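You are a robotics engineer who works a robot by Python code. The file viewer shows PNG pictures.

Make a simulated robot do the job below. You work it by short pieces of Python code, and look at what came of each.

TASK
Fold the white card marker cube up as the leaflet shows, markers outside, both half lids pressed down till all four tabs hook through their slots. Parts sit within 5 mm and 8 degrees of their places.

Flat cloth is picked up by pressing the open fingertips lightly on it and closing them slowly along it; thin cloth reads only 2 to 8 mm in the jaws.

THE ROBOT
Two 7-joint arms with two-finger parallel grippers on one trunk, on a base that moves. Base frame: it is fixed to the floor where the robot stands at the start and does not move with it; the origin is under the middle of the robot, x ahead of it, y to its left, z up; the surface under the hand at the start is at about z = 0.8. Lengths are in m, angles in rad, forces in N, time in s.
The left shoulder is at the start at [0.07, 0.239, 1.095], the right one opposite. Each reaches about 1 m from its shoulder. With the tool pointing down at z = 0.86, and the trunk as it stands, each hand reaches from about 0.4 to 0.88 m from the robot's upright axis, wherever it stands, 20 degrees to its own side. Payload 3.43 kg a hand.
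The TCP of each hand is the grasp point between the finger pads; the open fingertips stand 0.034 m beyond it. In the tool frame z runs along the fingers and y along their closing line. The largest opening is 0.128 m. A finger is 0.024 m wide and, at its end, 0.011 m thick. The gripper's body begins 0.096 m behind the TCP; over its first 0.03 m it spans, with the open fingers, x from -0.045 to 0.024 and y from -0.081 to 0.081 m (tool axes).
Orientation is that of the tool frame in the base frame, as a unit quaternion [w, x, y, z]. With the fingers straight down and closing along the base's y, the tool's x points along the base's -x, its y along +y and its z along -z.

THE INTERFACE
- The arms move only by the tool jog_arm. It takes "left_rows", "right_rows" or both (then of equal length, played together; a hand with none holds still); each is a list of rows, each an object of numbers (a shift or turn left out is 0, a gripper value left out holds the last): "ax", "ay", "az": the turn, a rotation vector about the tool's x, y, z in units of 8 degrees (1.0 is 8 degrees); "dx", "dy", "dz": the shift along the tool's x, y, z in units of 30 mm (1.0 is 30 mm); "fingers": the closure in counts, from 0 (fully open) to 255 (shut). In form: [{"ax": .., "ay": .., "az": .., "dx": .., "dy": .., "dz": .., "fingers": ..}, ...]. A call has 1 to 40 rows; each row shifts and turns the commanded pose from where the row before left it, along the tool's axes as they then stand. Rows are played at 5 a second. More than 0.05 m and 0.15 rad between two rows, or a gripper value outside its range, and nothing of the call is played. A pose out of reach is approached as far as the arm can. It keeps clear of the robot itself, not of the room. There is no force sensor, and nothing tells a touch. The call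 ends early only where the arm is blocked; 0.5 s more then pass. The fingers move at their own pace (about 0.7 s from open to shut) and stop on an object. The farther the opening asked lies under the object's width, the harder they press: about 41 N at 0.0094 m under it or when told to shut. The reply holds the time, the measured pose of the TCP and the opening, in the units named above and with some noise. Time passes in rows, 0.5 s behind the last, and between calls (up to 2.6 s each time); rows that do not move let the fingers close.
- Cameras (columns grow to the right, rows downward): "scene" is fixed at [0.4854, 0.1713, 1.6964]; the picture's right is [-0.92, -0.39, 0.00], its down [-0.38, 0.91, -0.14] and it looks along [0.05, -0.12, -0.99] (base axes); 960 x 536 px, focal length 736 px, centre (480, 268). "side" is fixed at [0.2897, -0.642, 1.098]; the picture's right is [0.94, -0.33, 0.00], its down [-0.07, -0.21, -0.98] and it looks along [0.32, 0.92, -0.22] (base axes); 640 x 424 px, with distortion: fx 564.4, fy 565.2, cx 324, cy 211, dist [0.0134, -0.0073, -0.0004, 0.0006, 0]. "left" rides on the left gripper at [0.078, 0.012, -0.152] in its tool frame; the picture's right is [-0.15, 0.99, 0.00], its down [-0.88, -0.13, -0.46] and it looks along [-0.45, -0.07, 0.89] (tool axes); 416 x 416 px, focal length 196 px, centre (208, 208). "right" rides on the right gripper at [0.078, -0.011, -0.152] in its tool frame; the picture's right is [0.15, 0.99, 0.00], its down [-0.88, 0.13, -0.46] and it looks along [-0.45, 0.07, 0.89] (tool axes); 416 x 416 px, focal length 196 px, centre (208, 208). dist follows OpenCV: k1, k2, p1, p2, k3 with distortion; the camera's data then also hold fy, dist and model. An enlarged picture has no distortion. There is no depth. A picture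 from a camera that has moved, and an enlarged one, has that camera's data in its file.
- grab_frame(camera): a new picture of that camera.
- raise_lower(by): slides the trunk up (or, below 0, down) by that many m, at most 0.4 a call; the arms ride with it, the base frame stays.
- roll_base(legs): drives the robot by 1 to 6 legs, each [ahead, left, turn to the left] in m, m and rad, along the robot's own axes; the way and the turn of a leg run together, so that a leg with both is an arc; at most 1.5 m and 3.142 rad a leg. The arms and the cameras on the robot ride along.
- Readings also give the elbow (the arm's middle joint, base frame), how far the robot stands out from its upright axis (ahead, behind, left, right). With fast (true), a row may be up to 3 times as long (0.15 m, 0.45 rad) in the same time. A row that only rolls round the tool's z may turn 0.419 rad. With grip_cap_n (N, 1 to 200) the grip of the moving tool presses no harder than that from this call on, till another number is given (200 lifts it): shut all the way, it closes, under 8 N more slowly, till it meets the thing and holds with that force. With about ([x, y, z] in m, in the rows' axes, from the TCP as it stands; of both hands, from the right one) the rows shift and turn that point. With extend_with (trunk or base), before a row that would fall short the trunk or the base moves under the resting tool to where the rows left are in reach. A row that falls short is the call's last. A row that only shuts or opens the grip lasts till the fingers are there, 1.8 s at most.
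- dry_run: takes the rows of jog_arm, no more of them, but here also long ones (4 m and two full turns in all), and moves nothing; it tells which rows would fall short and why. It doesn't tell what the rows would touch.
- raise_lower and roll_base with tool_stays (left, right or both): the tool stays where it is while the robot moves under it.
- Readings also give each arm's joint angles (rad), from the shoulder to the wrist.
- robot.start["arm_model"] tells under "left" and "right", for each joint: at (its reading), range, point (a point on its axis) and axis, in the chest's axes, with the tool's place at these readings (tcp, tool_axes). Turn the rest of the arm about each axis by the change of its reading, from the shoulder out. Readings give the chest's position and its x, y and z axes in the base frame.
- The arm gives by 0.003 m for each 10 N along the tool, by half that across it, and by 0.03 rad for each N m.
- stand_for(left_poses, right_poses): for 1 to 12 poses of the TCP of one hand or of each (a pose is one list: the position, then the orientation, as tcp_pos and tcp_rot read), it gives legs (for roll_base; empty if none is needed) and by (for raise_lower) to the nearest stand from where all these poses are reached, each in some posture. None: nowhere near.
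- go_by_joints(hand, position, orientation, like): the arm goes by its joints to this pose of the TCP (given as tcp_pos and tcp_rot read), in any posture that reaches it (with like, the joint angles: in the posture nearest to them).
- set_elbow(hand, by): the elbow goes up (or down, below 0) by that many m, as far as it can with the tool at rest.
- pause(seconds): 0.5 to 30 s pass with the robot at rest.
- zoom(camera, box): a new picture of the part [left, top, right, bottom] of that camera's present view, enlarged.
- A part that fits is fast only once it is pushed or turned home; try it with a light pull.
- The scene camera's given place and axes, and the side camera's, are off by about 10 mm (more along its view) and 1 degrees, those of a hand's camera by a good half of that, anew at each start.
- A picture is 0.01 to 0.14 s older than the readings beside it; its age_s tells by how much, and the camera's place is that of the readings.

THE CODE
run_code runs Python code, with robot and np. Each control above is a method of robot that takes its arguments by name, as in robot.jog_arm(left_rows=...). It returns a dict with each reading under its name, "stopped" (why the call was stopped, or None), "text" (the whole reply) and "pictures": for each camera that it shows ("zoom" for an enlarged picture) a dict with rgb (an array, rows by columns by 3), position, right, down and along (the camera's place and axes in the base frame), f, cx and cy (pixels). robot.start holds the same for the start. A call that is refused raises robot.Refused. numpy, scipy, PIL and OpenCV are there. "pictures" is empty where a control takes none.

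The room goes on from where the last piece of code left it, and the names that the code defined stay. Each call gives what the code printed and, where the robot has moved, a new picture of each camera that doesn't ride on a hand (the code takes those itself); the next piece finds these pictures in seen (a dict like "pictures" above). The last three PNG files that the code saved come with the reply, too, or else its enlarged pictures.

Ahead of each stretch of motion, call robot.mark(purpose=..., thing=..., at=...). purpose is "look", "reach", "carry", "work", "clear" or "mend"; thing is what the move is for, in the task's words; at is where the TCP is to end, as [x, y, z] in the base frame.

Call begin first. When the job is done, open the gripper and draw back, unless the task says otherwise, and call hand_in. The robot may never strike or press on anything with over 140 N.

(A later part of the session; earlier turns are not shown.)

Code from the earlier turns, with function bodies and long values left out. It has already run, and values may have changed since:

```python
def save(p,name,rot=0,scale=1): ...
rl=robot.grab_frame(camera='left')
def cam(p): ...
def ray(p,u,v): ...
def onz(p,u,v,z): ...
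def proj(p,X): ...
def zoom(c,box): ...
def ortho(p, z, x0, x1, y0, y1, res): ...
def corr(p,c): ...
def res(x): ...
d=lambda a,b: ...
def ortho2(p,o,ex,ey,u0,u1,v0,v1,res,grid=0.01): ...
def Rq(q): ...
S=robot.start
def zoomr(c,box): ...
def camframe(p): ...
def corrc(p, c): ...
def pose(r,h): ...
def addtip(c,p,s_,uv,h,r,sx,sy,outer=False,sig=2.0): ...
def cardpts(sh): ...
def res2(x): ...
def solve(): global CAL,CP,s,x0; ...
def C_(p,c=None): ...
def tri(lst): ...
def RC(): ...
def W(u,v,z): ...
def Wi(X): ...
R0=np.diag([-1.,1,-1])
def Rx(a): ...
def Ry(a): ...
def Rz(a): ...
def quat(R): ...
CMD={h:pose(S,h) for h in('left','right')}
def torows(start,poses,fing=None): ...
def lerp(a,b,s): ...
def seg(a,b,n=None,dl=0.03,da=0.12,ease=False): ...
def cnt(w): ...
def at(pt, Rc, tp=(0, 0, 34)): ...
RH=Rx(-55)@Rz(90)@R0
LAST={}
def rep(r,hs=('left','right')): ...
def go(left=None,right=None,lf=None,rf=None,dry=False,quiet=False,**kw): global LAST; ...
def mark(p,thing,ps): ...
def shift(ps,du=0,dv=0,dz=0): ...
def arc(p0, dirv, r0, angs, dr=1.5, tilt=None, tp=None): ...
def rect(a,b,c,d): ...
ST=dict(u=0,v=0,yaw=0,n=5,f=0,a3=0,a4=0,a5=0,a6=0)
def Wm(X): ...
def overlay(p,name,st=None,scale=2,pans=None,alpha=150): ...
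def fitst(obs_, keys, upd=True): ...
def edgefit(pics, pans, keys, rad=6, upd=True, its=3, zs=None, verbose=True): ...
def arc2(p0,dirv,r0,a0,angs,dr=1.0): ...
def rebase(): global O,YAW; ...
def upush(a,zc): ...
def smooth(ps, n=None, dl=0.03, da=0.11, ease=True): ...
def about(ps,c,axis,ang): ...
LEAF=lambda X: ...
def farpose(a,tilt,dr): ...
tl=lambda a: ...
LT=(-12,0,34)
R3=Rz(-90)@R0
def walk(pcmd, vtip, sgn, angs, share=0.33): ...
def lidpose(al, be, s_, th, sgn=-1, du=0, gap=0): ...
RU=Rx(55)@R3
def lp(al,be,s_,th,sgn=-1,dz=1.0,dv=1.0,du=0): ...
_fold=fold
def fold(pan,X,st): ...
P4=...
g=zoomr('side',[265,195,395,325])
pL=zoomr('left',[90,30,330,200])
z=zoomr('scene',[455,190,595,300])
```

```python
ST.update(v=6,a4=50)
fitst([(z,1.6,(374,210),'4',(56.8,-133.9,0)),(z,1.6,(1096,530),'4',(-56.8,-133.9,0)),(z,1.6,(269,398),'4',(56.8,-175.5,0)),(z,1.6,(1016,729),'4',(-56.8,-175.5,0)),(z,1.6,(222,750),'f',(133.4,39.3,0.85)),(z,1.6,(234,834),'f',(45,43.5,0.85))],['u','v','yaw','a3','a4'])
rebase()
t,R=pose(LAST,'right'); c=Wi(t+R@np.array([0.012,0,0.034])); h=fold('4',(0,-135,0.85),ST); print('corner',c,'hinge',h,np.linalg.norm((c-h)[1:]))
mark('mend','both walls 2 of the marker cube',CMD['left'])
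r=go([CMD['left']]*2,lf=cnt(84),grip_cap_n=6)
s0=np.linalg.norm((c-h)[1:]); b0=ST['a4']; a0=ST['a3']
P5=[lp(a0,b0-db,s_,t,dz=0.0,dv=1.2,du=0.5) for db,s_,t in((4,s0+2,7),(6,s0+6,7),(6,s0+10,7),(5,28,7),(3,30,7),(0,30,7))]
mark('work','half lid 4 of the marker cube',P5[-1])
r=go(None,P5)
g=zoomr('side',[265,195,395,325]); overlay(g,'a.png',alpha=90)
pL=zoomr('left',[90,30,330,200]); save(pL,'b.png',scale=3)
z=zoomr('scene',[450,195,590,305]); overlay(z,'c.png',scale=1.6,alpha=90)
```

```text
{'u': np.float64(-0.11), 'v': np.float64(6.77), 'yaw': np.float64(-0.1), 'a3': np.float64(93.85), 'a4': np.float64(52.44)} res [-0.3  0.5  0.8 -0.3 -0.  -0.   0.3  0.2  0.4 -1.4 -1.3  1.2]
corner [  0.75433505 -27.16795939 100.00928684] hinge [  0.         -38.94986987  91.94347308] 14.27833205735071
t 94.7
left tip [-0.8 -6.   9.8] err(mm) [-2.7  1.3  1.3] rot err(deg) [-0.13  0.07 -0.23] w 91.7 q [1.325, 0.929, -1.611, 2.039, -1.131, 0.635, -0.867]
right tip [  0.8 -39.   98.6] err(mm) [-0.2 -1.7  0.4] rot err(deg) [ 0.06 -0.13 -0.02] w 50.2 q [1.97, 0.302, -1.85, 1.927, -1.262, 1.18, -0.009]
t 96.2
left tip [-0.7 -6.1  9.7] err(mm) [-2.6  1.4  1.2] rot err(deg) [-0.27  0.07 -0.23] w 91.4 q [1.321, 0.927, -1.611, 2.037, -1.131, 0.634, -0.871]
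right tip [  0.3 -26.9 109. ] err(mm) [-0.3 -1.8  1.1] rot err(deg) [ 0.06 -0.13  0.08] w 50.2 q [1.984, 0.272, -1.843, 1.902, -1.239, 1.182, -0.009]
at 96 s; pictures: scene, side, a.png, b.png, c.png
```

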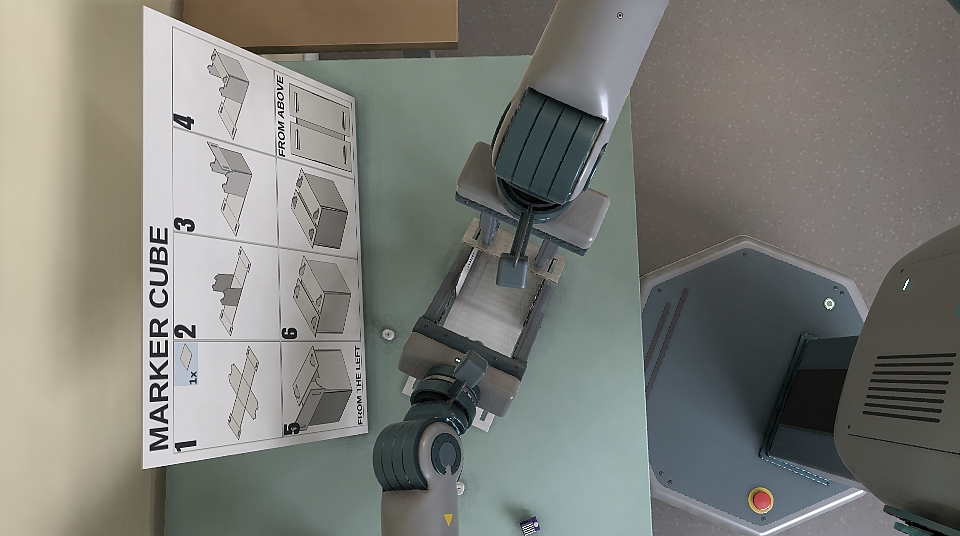

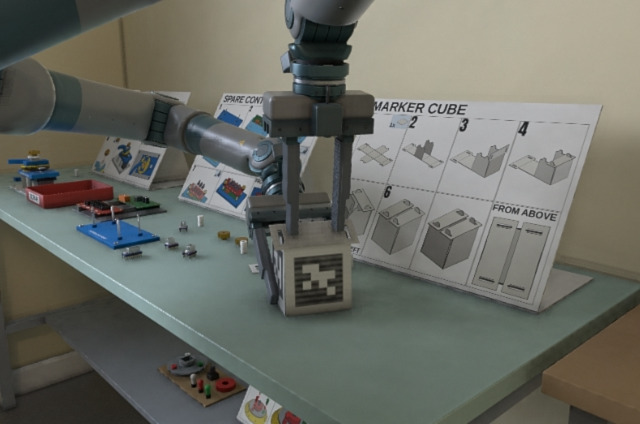

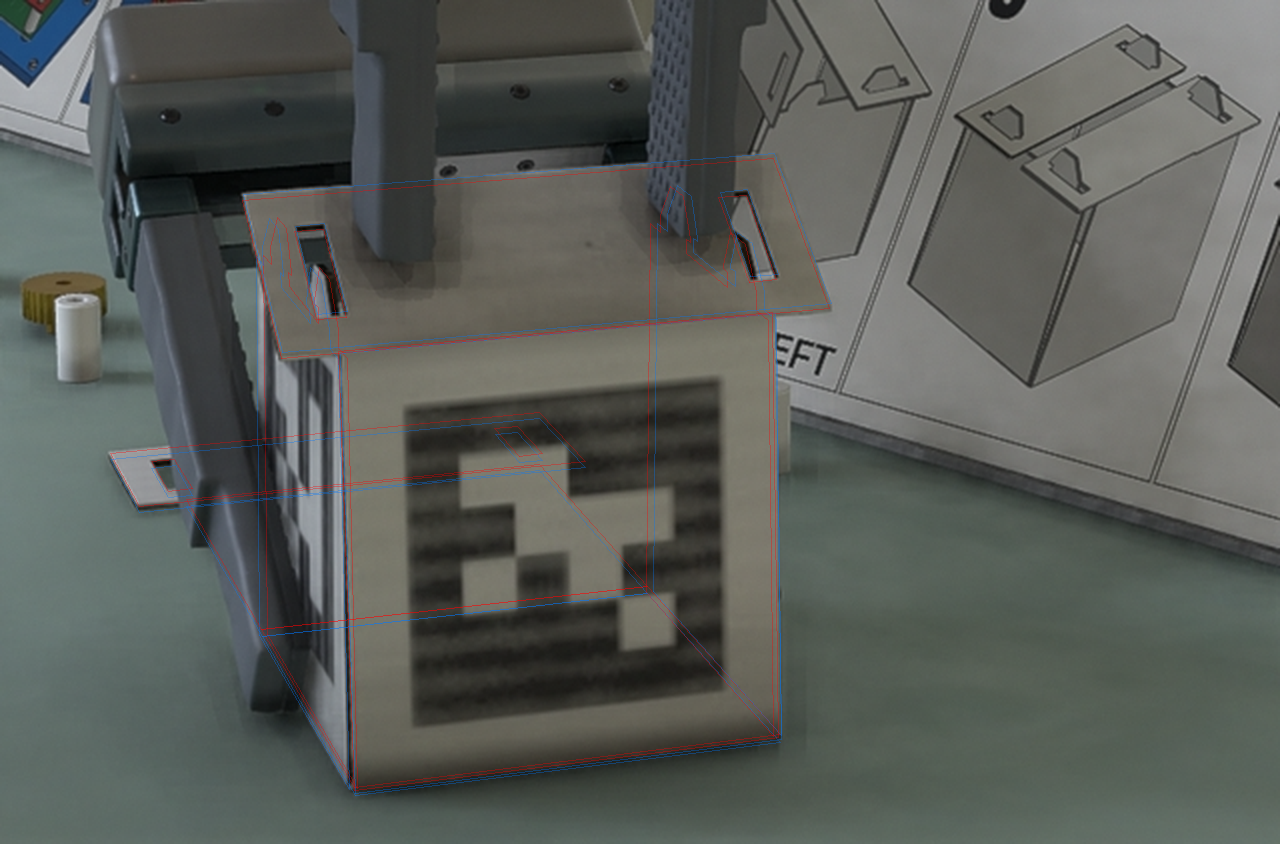

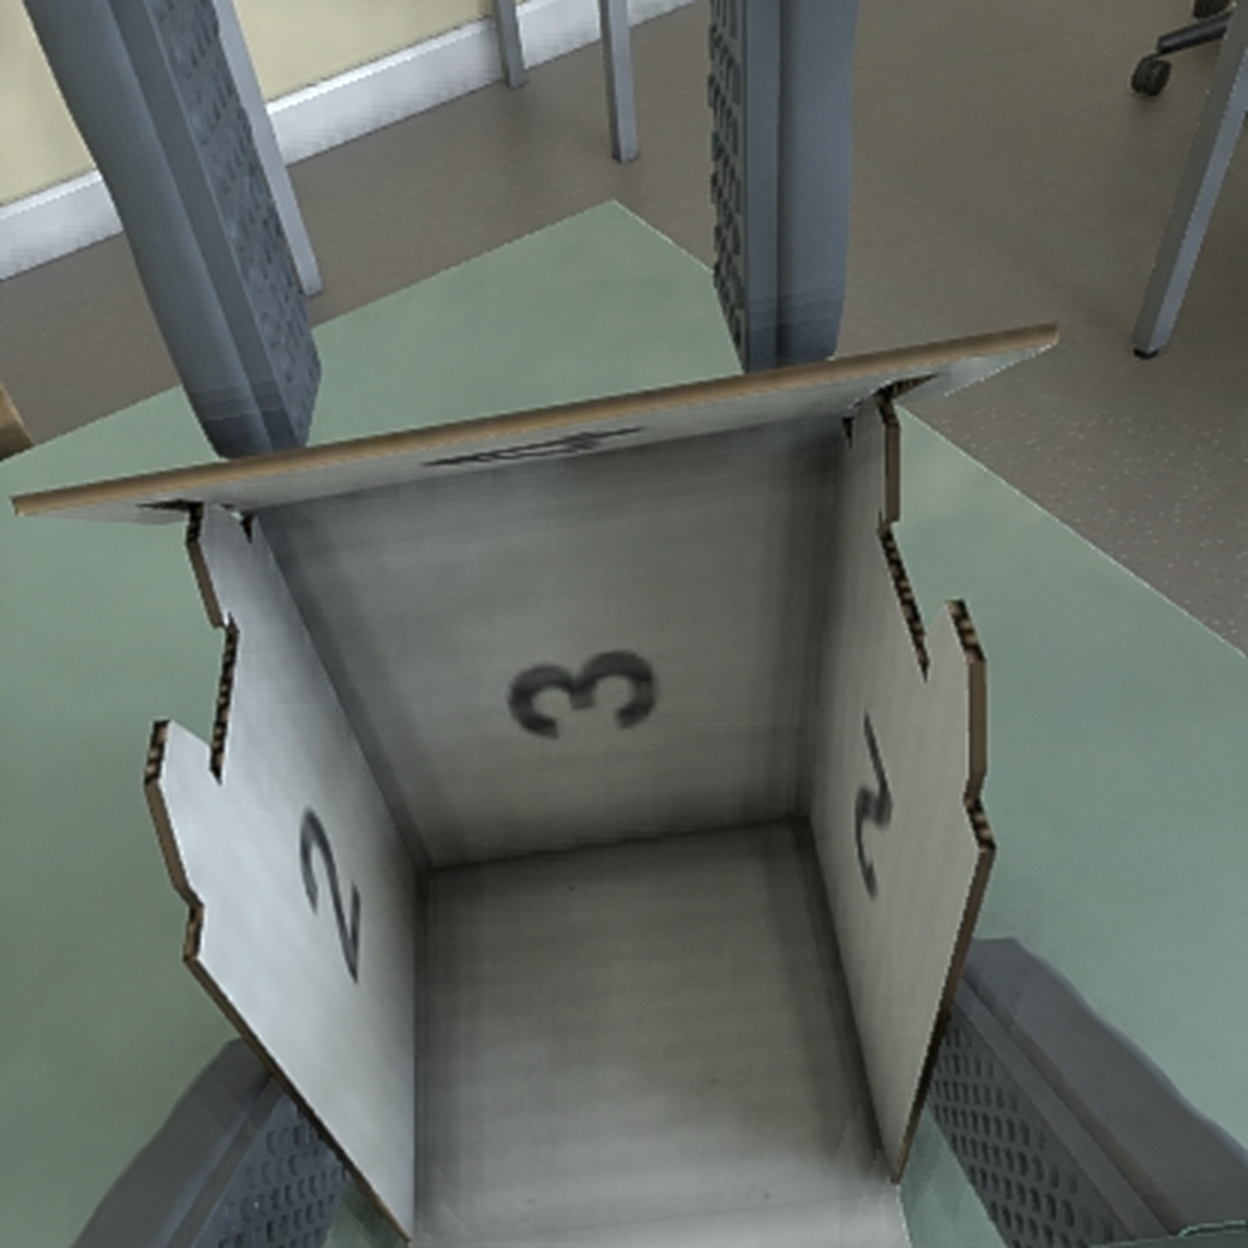

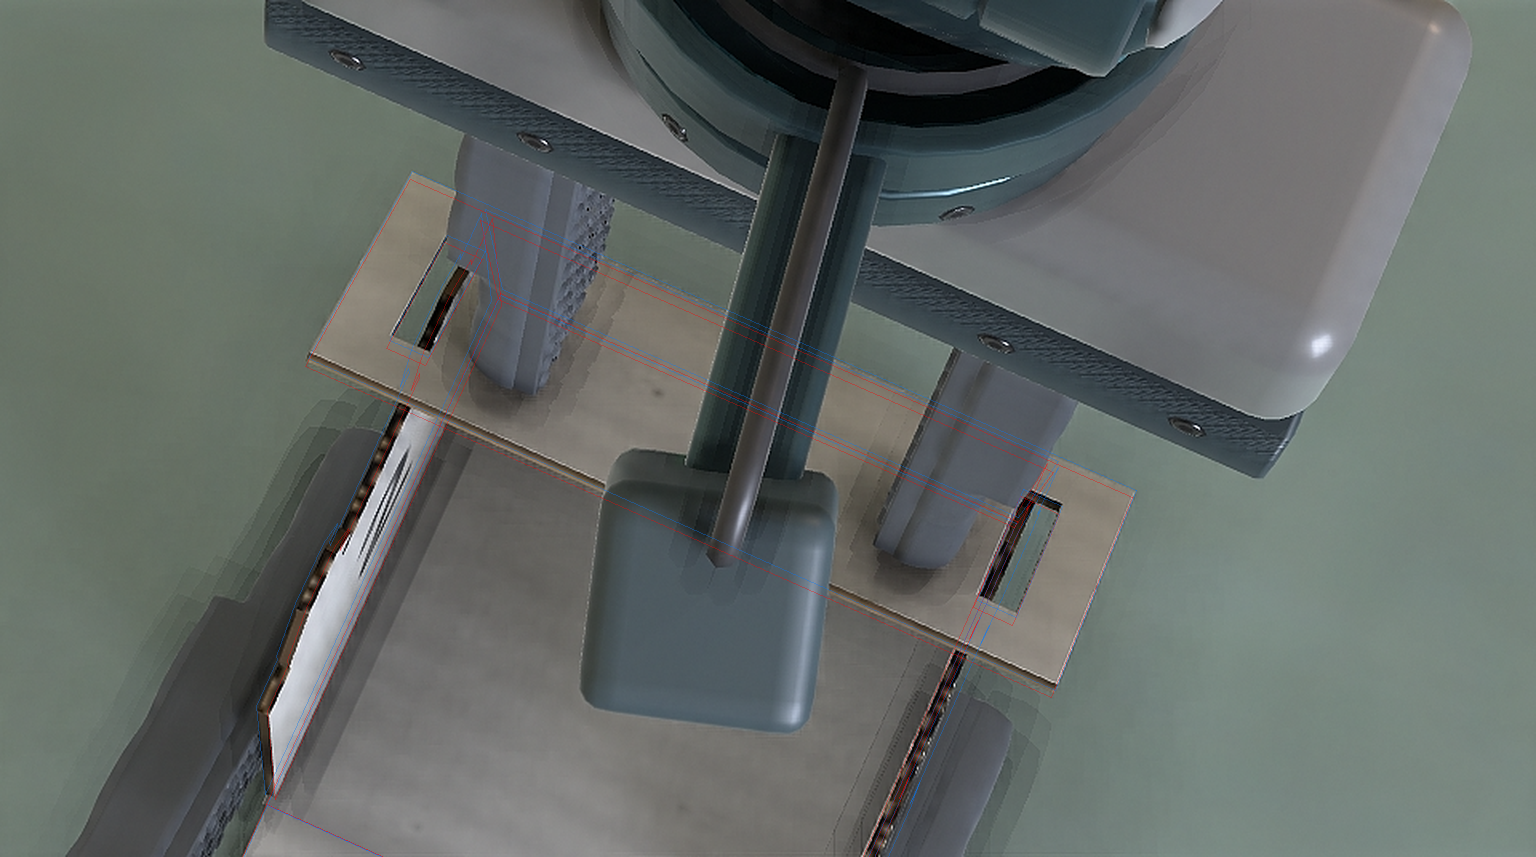

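```python
P6=[lp(a,b,30,t,dz=-0.5,dv=1.5,du=0.5) for a,b,t in((93.6,55,6.5),(93.5,60,6),(93.4,65,5),(93.3,69,4),(93.2,71,3.5))]
mark('work','half lid 4 of the marker cube',P6[-1])
r=go(None,P6)
ST.update(a3=93.2,a4=71)
g=zoomr('side',[265,195,395,325]); overlay(g,'a.png',alpha=70)
pL=zoomr('left',[90,30,330,200]); save(pL,'b.png',scale=3)
```

```text
t 97.6
left tip [-0.7 -6.1  9.7] err(mm) [-2.6  1.4  1.2] rot err(deg) [-0.27  0.07 -0.23] w 91.4 q [1.321, 0.927, -1.613, 2.037, -1.131, 0.634, -0.871]
right tip [  1.4 -23.3 101.1] err(mm) [ 0.8 -1.6  1.3] rot err(deg) [ 0.23 -0.1   0.17] w 50.2 q [1.986, 0.223, -1.859, 1.871, -1.232, 1.218, 0.0]
at 98 s; pictures: scene, side, a.png, b.png
```

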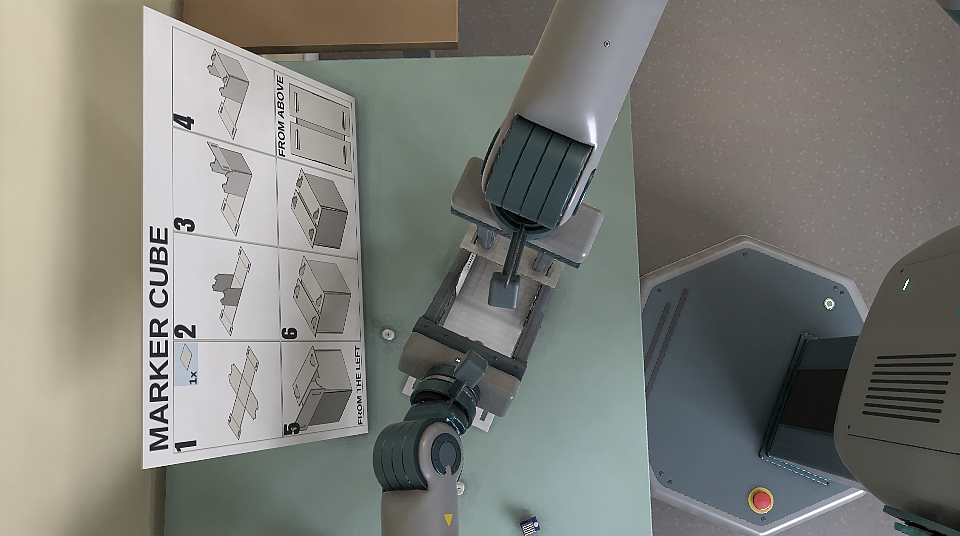

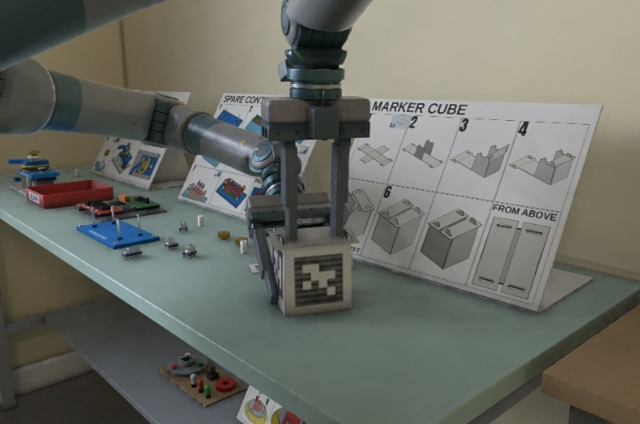

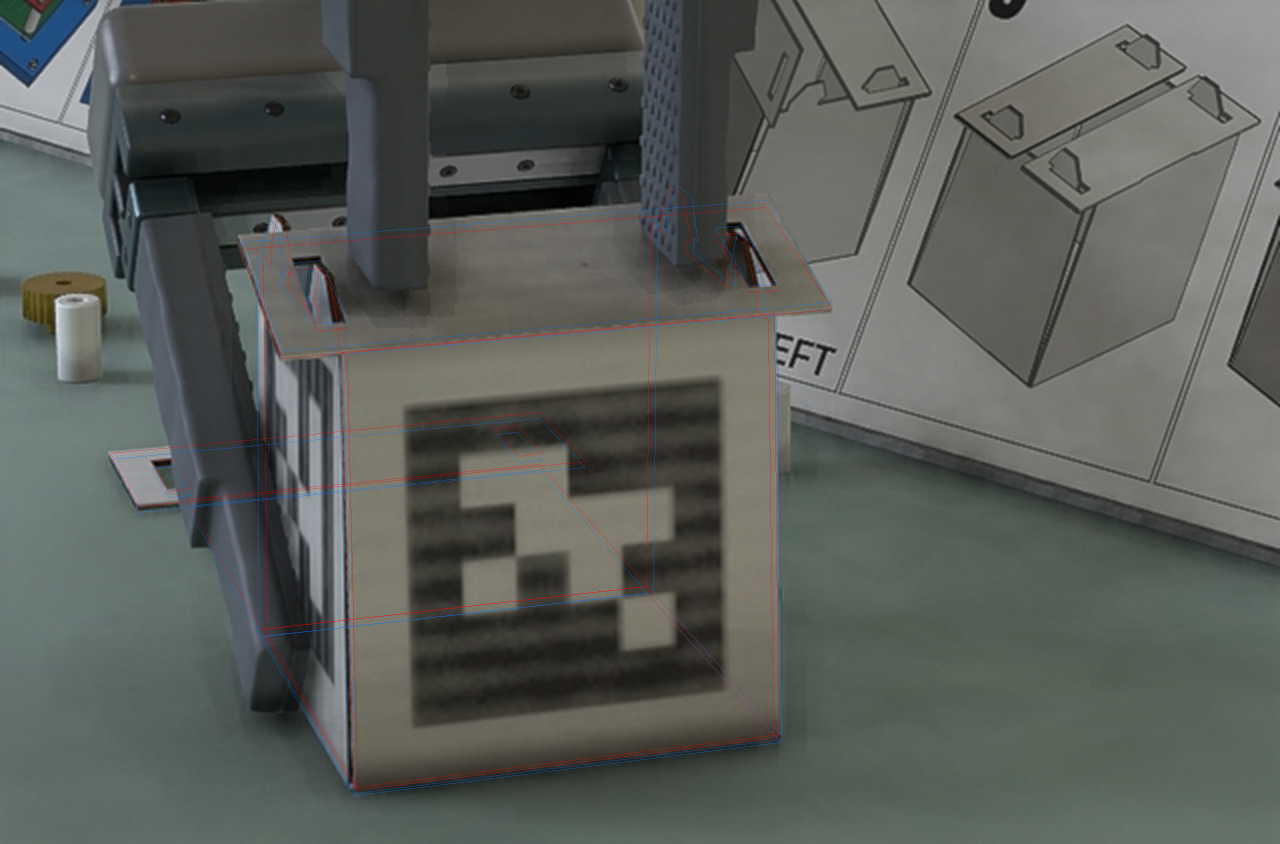

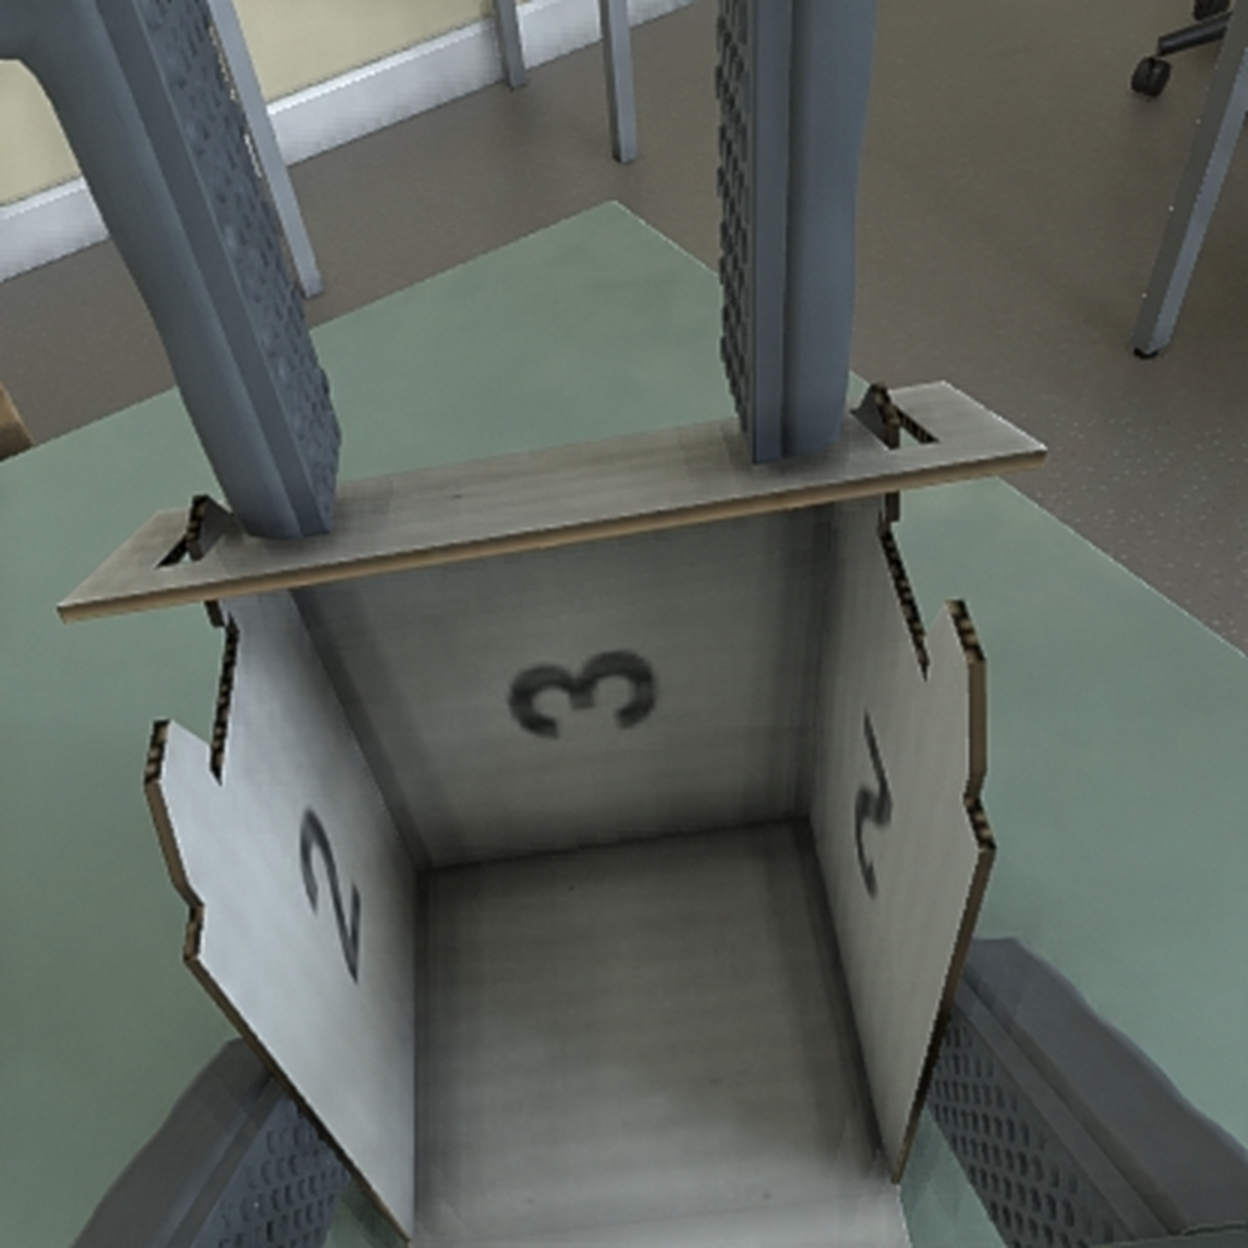

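```python
Rc=Rx(3)@R3
cpt=lambda v,z: at((0.3,v,z),Rc,(12,0,34))
t,R=pose(LAST,'right'); print(Wi(t+R@np.array([0.012,0,0.034])))
P7=[cpt(-9.2,97.5),cpt(-8.8,94.5),cpt(-8.6,92),cpt(-8.6,90),cpt(-8.6,88.8)]
mark('work','half lid 4 of the marker cube',P7[-1])
r=go(None,P7)
pL=zoomr('left',[90,50,330,200]); save(pL,'a.png',scale=3)
P8=[cpt(-10.3,88.8),cpt(-12,88.8),cpt(-13.6,88.8)]
r=go(None,P8)
ST.update(a3=90.3,a4=91)
g=zoomr('side',[265,215,365,275]); overlay(g,'c.png',alpha=0)
pL=zoomr('left',[90,50,330,200]); save(pL,'b.png',scale=3)
```

```text
[  1.36515381 -11.29272509 101.85228372]
t 98.7
left tip [-0.7 -6.   9.7] err(mm) [-2.6  1.4  1.2] rot err(deg) [-0.13  0.07 -0.23] w 91.3 q [1.321, 0.927, -1.613, 2.035, -1.131, 0.634, -0.871]
right tip [  0.2 -20.6  92.1] err(mm) [-0.2 -0.1  4. ] rot err(deg) [ 0.08 -0.11  0.08] w 50.2 q [1.974, 0.213, -1.868, 1.868, -1.244, 1.215, 0.007]
t 99.6
left tip [-0.7 -6.1  9.8] err(mm) [-2.6  1.3  1.3] rot err(deg) [-0.13  0.07 -0.23] w 91.2 q [1.321, 0.925, -1.613, 2.035, -1.131, 0.634, -0.869]
right tip [  0.1 -24.6  93.6] err(mm) [-0.2  0.7  5.4] rot err(deg) [ 0.41 -0.11  0.08] w 50.2 q [1.976, 0.223, -1.869, 1.876, -1.248, 1.213, 0.007]
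at 100 s; pictures: scene, side, a.png, c.png, b.png
```

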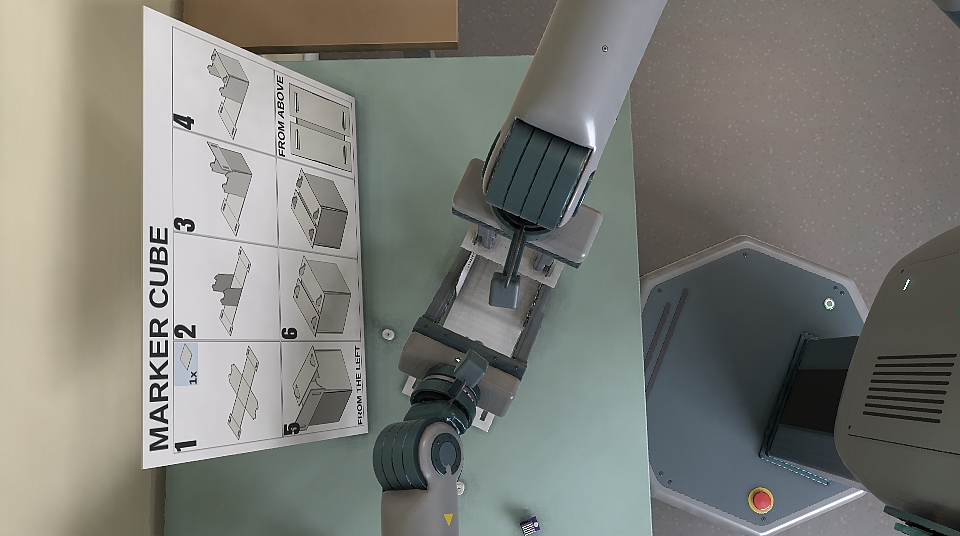

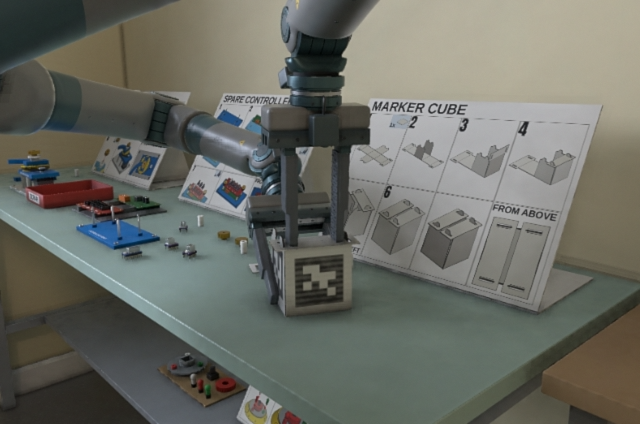

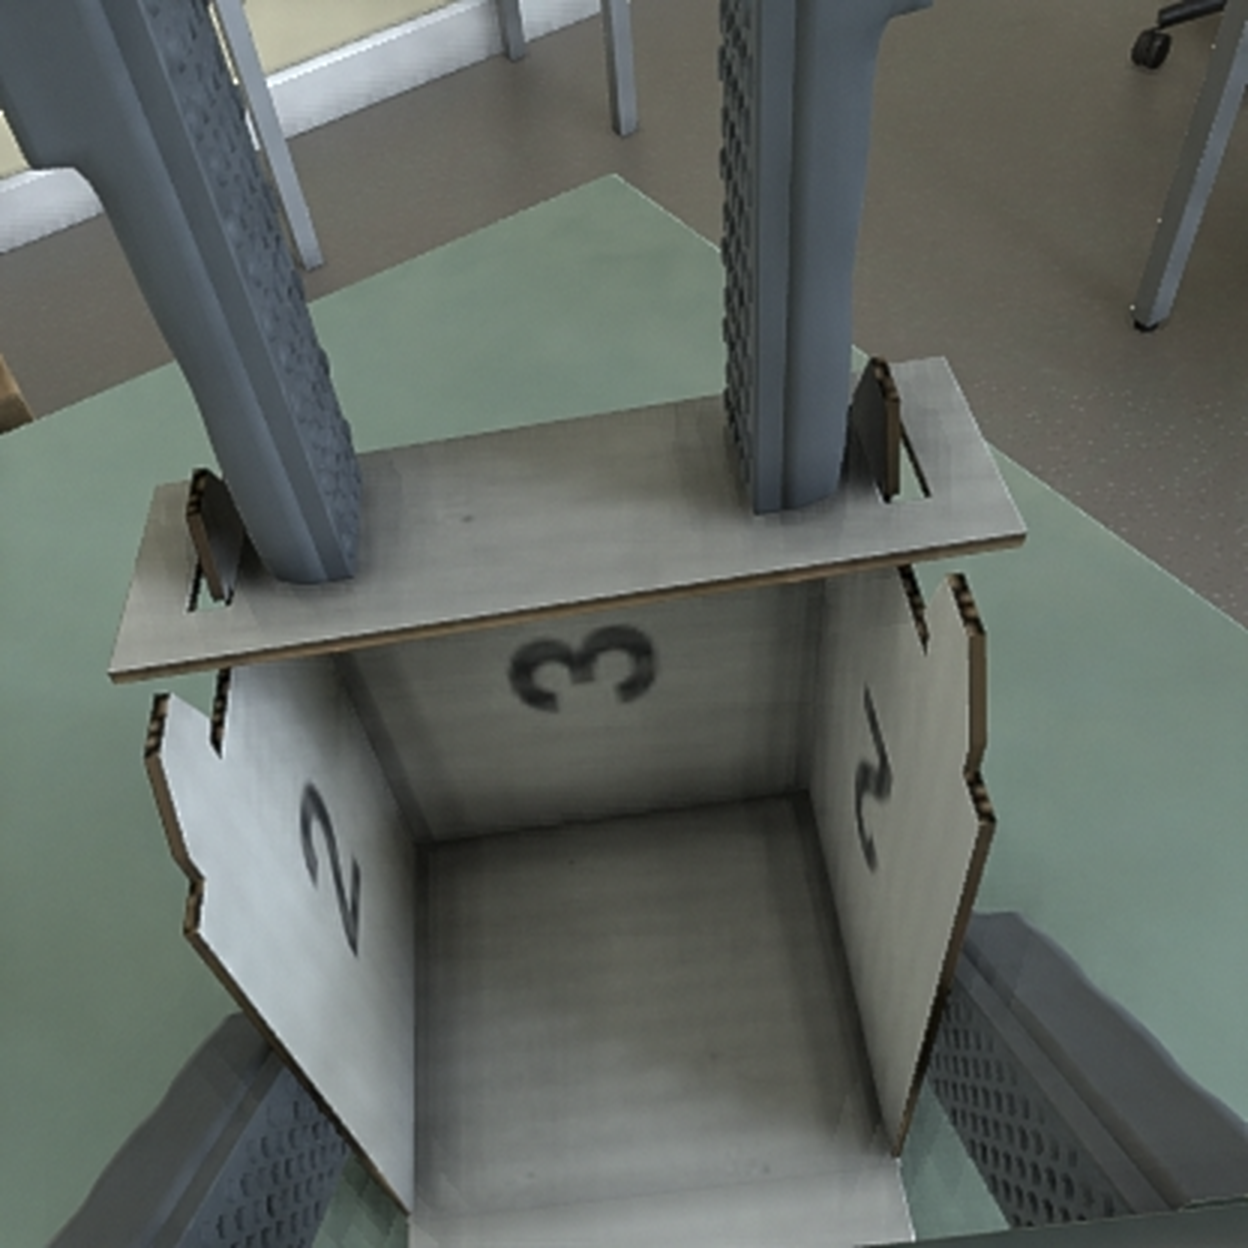

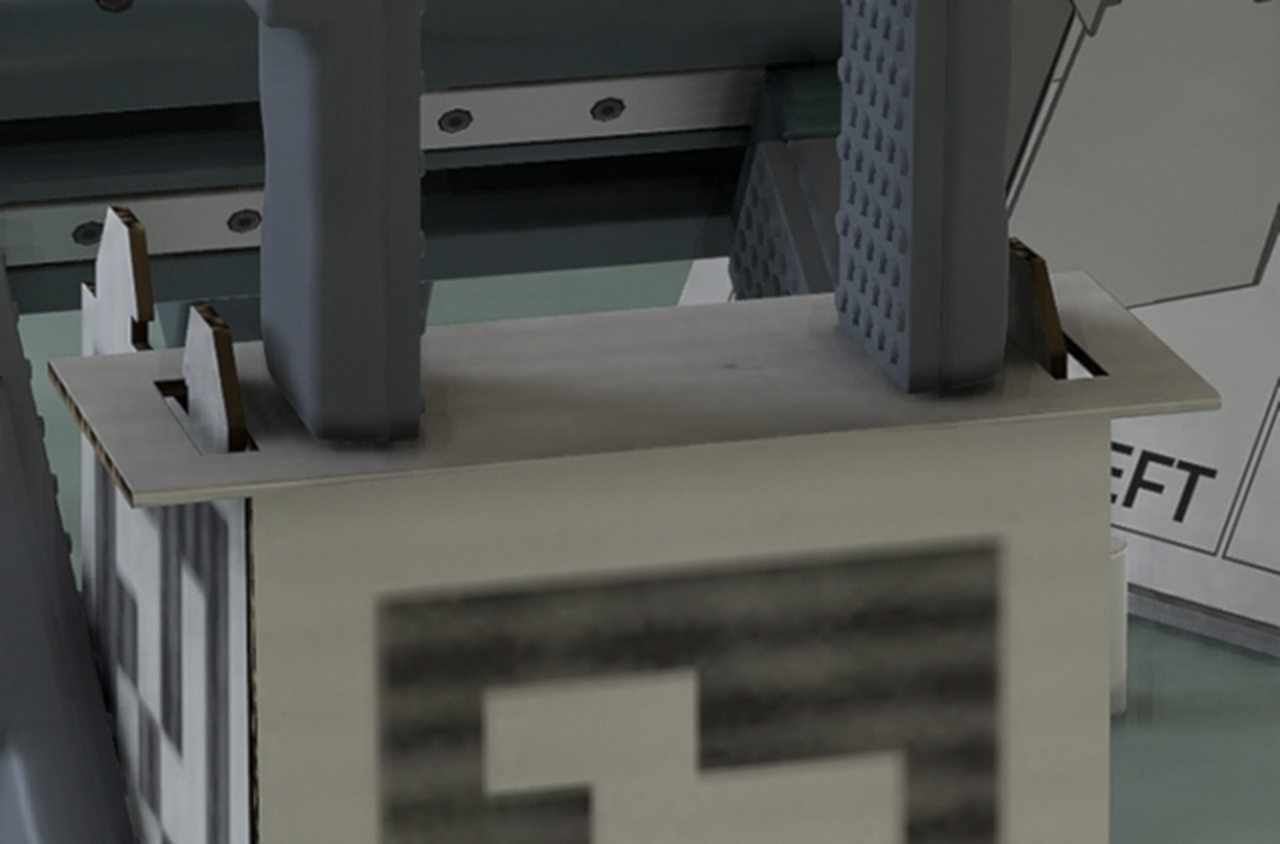

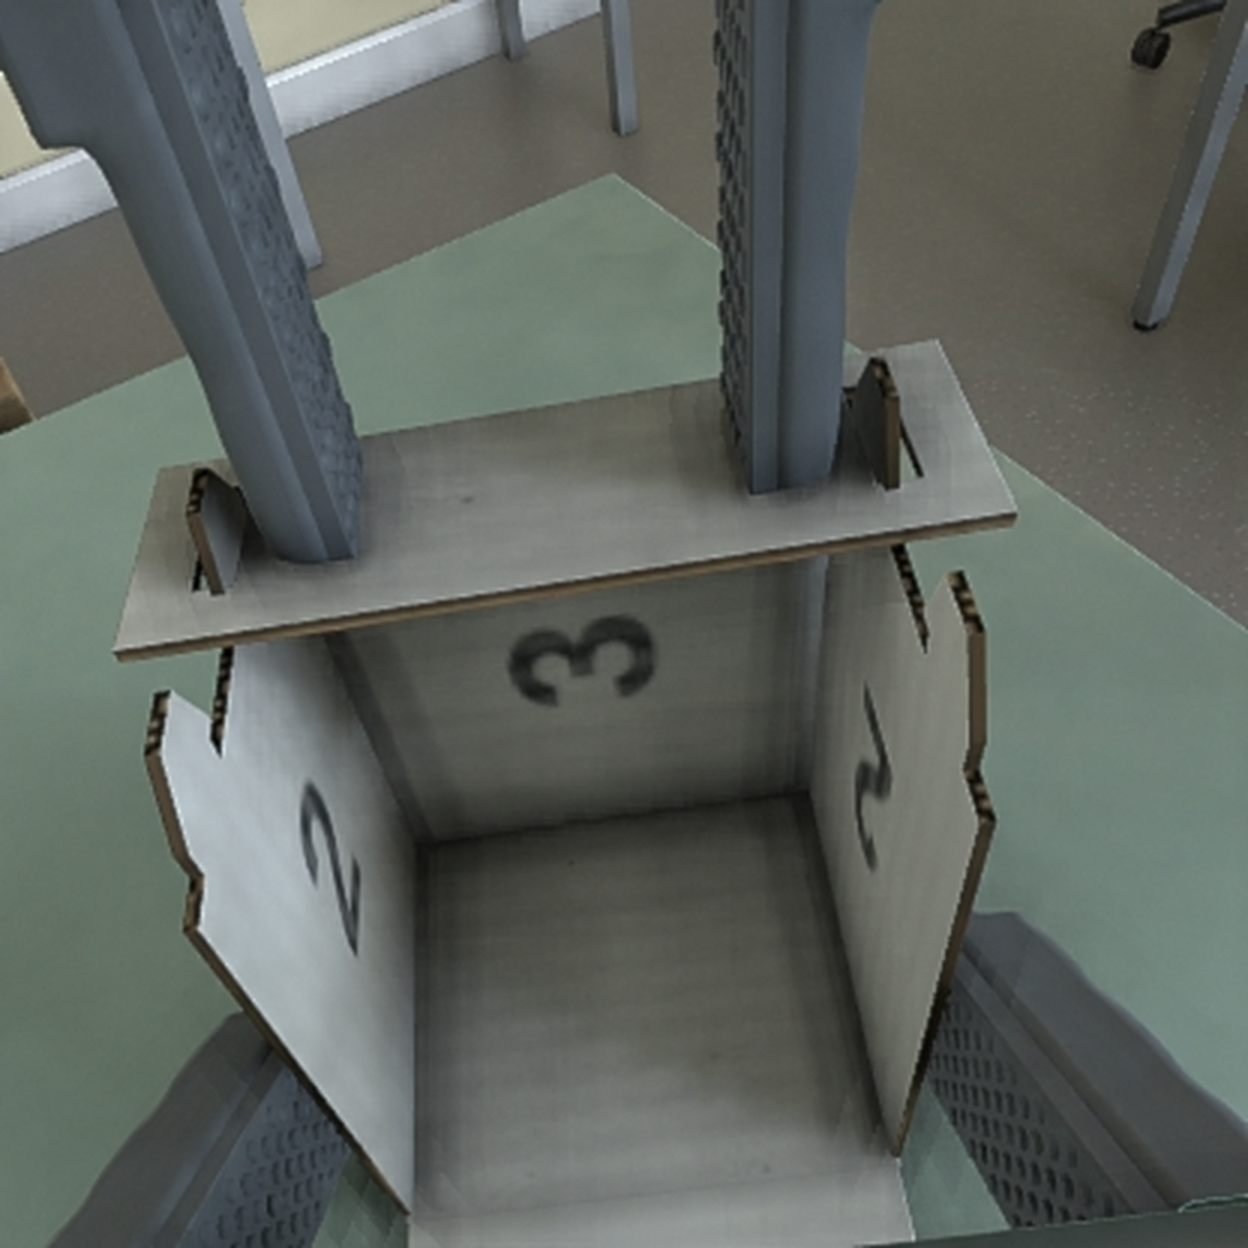

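```python
P9=[cpt(-14,90.5),cpt(-14.2,92.5),cpt(-14.4,95),cpt(-15,99),cpt(-18,106)]
mark('clear','half lid 4 of the marker cube',P9[-1])
r=go(None,P9)
g=zoomr('side',[265,215,365,275]); overlay(g,'c.png',alpha=0)
pL=zoomr('left',[90,50,330,200]); save(pL,'b.png',scale=3)
```

```text
t 101.0
left tip [-0.7 -6.5  9.7] err(mm) [-2.6  1.   1.2] rot err(deg) [-0.27  0.07 -0.23] w 91.2 q [1.321, 0.927, -1.611, 2.037, -1.131, 0.634, -0.871]
right tip [ -0.2 -30.5 104.8] err(mm) [-0.6 -0.7 -0.6] rot err(deg) [ 0.25 -0.28  0.32] w 50.1 q [1.991, 0.237, -1.855, 1.883, -1.232, 1.232, -0.002]
at 101 s; pictures: scene, side, c.png, b.png
```

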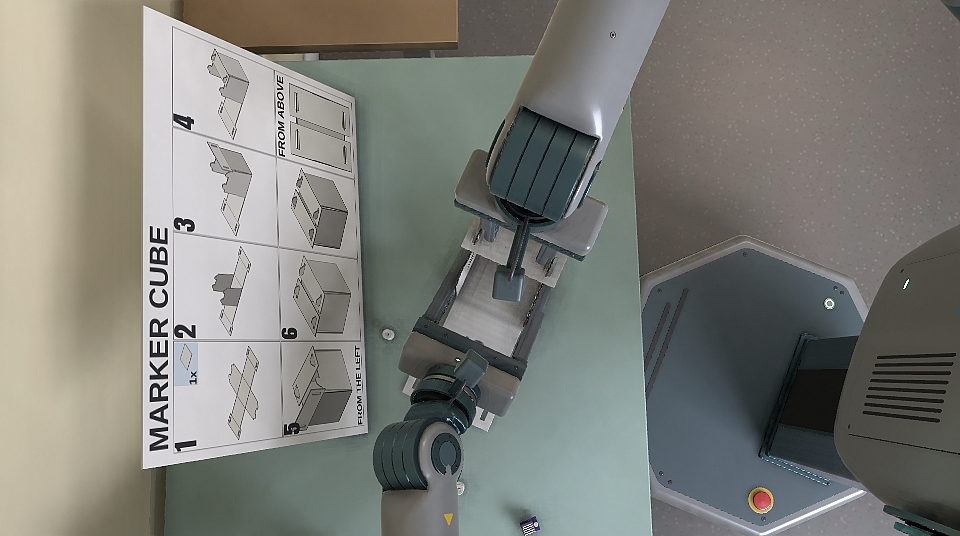

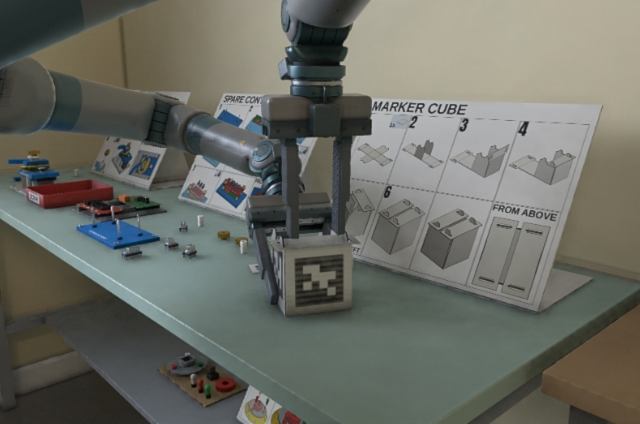

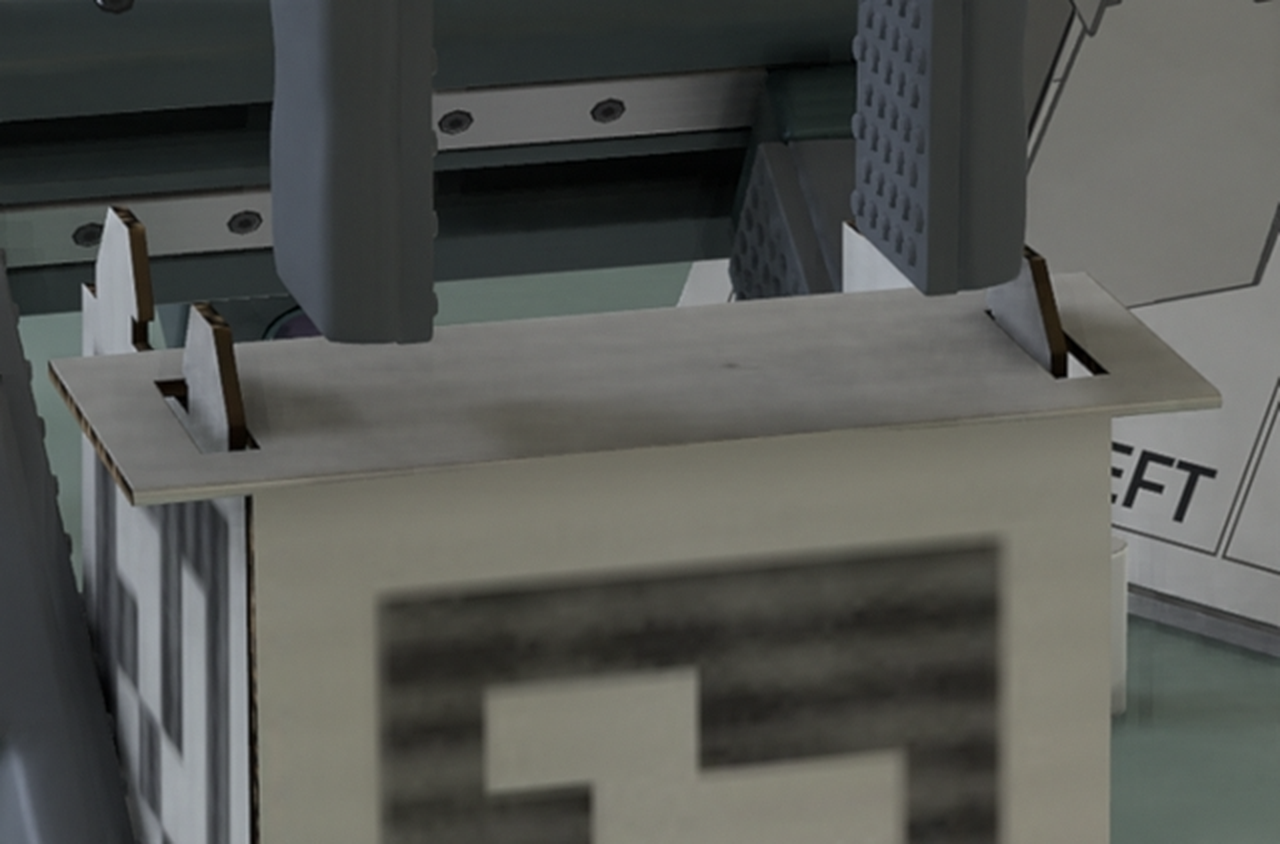

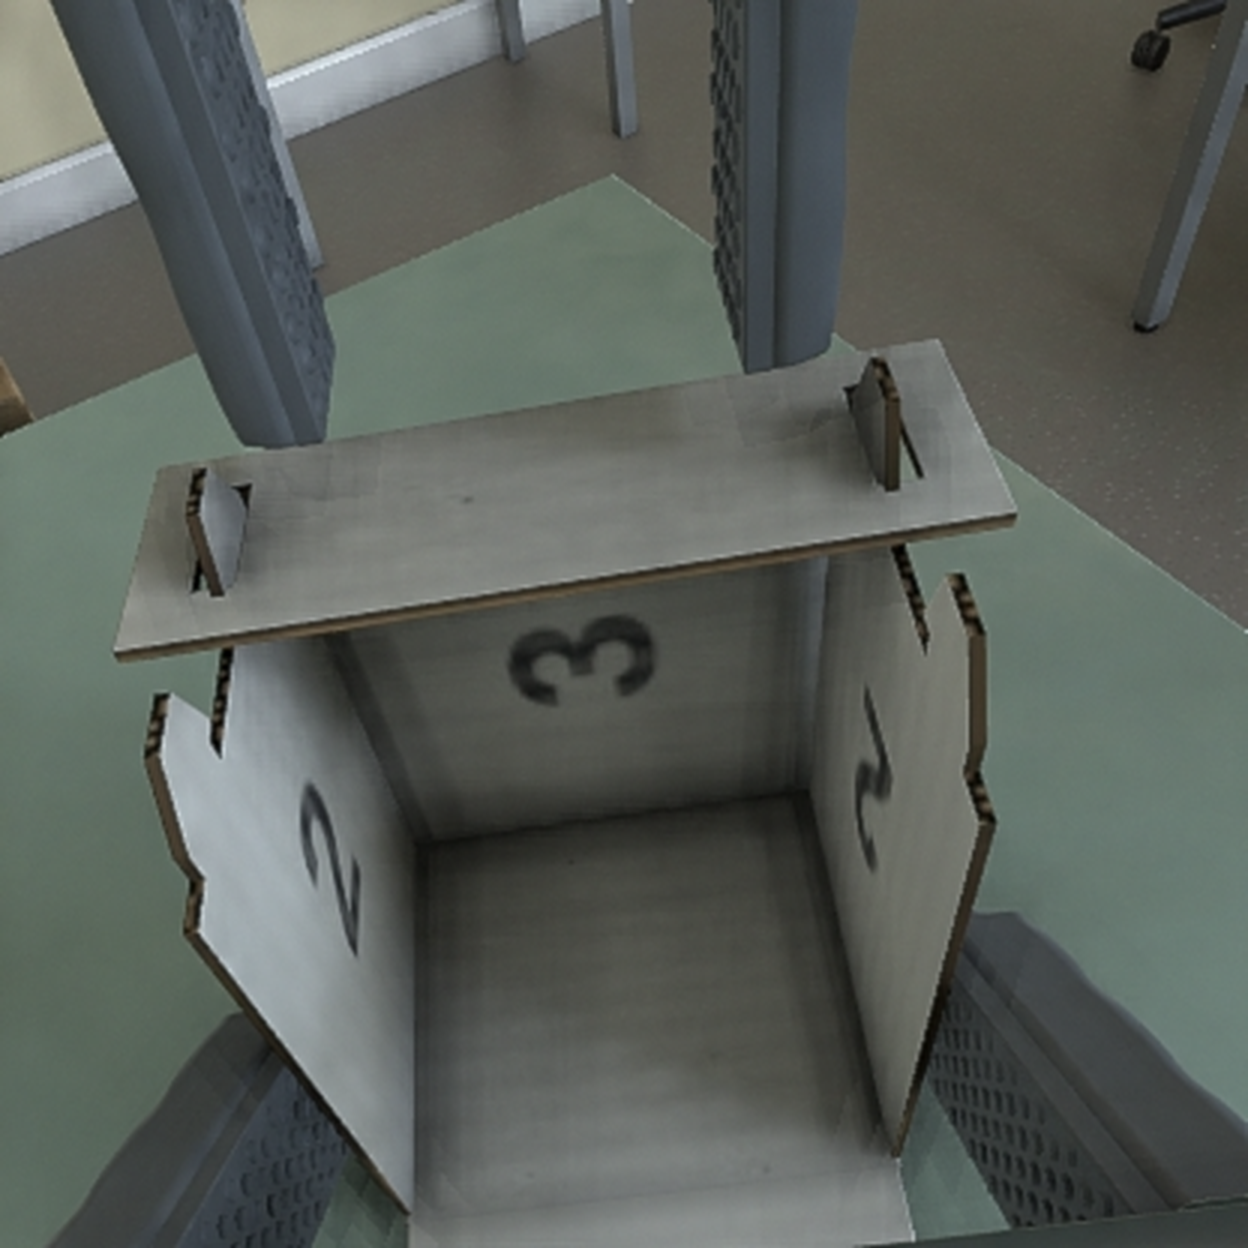

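```python
sd=C_(S['pictures']['side'],'side'); pl0=C_(rl['pictures']['left'],'left'); sc=C_(S['pictures']['scene'],'scene')
LF1={n:Wi(tri([(sc,a),(sd,b)])) for n,a,b in(('TL',(143,468),(369,96)),('TR',(143,7),(602,105)),('BL',(367,434),(314,246)),('BR',(355,97),(537,310)))}
print({k:v.round(0) for k,v in LF1.items()})
br=Wi(onz(sd,281,231,0.805)); bl=Wi(onz(sd,181,197,0.805)); print('leaflet2 foot',br.round(0),bl.round(0),[Wi(onz(pl0,u/2,v/2,0.805)).round(0) for u,v in((585,335),(830,200))])
for uv in((467,278),(505,276),(553,248),(468,186),(523,149)): print(Wi(onz(pl0,uv[0]/2,uv[1]/2,0.81)).round(0))
def quad(BL,BR,TL,n=40):
    a,b=np.meshgrid(np.linspace(0,1,n*2),np.linspace(0,1,n)); return BL+a.reshape(-1,1)*(BR-BL)+b.reshape(-1,1)*(TL-BL)
Q=np.vstack([quad(LF1['BL'],LF1['BR'],LF1['TL']),quad(bl,br,bl+LF1['TL']-LF1['BL'])])
from scipy.spatial import cKDTree
KD=cKDTree(Wm(Q))
def box(x,y,z): return np.array([(a,b,c) for a in np.linspace(*x,3) for b in np.linspace(*y,5) for c in np.linspace(*z,7)])
def handpts(w): return np.vstack([box((-14,14),(w/2,w/2+16),(-96,34)),box((-14,14),(-w/2-16,-w/2),(-96,34)),box((-24,24),(-81,81),(-150,-96)),box((-45,-24),(-22,22),(-150,-96)),box((-48,48),(-48,48),(-285,-150))])*0.001
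def clear(ps,w): return min(KD.query(p[0]+handpts(w)@p[1].T)[0].min() for p in ps)*1000
R5=Rz(90)@R0
for v,th in((168,55),(160,50),(150,55)):
    un5=at((0,v,3),Rx(-th)@R5,(-12,0,34)); print(v,th,clear([un5],124),clear(smooth([at((0,96,25),Rx(8)@R5),at((0,135,14),Rx(-25)@R5),un5]),124))
```

```text
{'TL': array([203., 304., 270.]), 'TR': array([403., -64., 265.]), 'BL': array([ 74., 237.,   5.]), 'BR': array([ 269., -136.,    8.])}
leaflet2 foot [ 39. 355.   5.] [-134.  757.    5.] [array([ 32., 396.,   5.]), array([-94., 650.,   5.])]
[-54. 248.  10.]
[-51. 293.  10.]
[-76. 348.  10.]
[-148.  253.   10.]
[-175.  311.   10.]
168 55 18.24410824464897 18.244108244649027
160 50 25.89767259053854 25.89767259053854
150 55 24.019216169994092 24.019216169994177
at 101 s; pictures: none, as the robot has not moved
```

```python
UC=(12,0,34)
rk=[CMD['right'],at((0,-45,110),Rx(10)@R3,UC),at((0,-62,88),Rx(25)@R3,UC),at((0,-60,50),Rx(45)@R3,UC),at((0,-52,4),RU,LT),at((0,-10,1.5),RU,LT)]
Rr=smooth(rk,dl=0.025,da=0.12)
l0=CMD['left']; w5=at((0,101,4),R5)
lk=[l0,at((0,25,16),RH,LT),at((0,75,42),Rx(-42)@R5,LT),at((0,100,32),Rx(-12)@R5),w5]
L=[l0]+smooth(lk,n=len(Rr)-4,dl=0.025,da=0.12)
print(len(L),len(Rr),clear(L,106))
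for p in Rr: print(Wi(p[0]+p[1]@np.array([0.012,0,0.034])).round(0),end='')
print()
rf=[cnt(50) if Wi(p[0]+p[1]@np.array([0.012,0,0.034]))[2]>95 else cnt(106) for p in Rr]
go(L,Rr,dry=True)
```

```text
10 13 60.785568765669645
[  0. -27. 108.][  0. -40. 109.][ -0. -49. 109.][ -0. -58. 101.][ -0. -62.  89.][  0. -62.  78.][ -0. -61.  66.][ -0. -60.  52.][ -0. -52.  34.][ -0. -37.  23.][ -0. -22.  22.][-0. -7. 21.][ 0.  4. 21.]
13 rows: every row is in reach
at 101 s; pictures: scene, side
```

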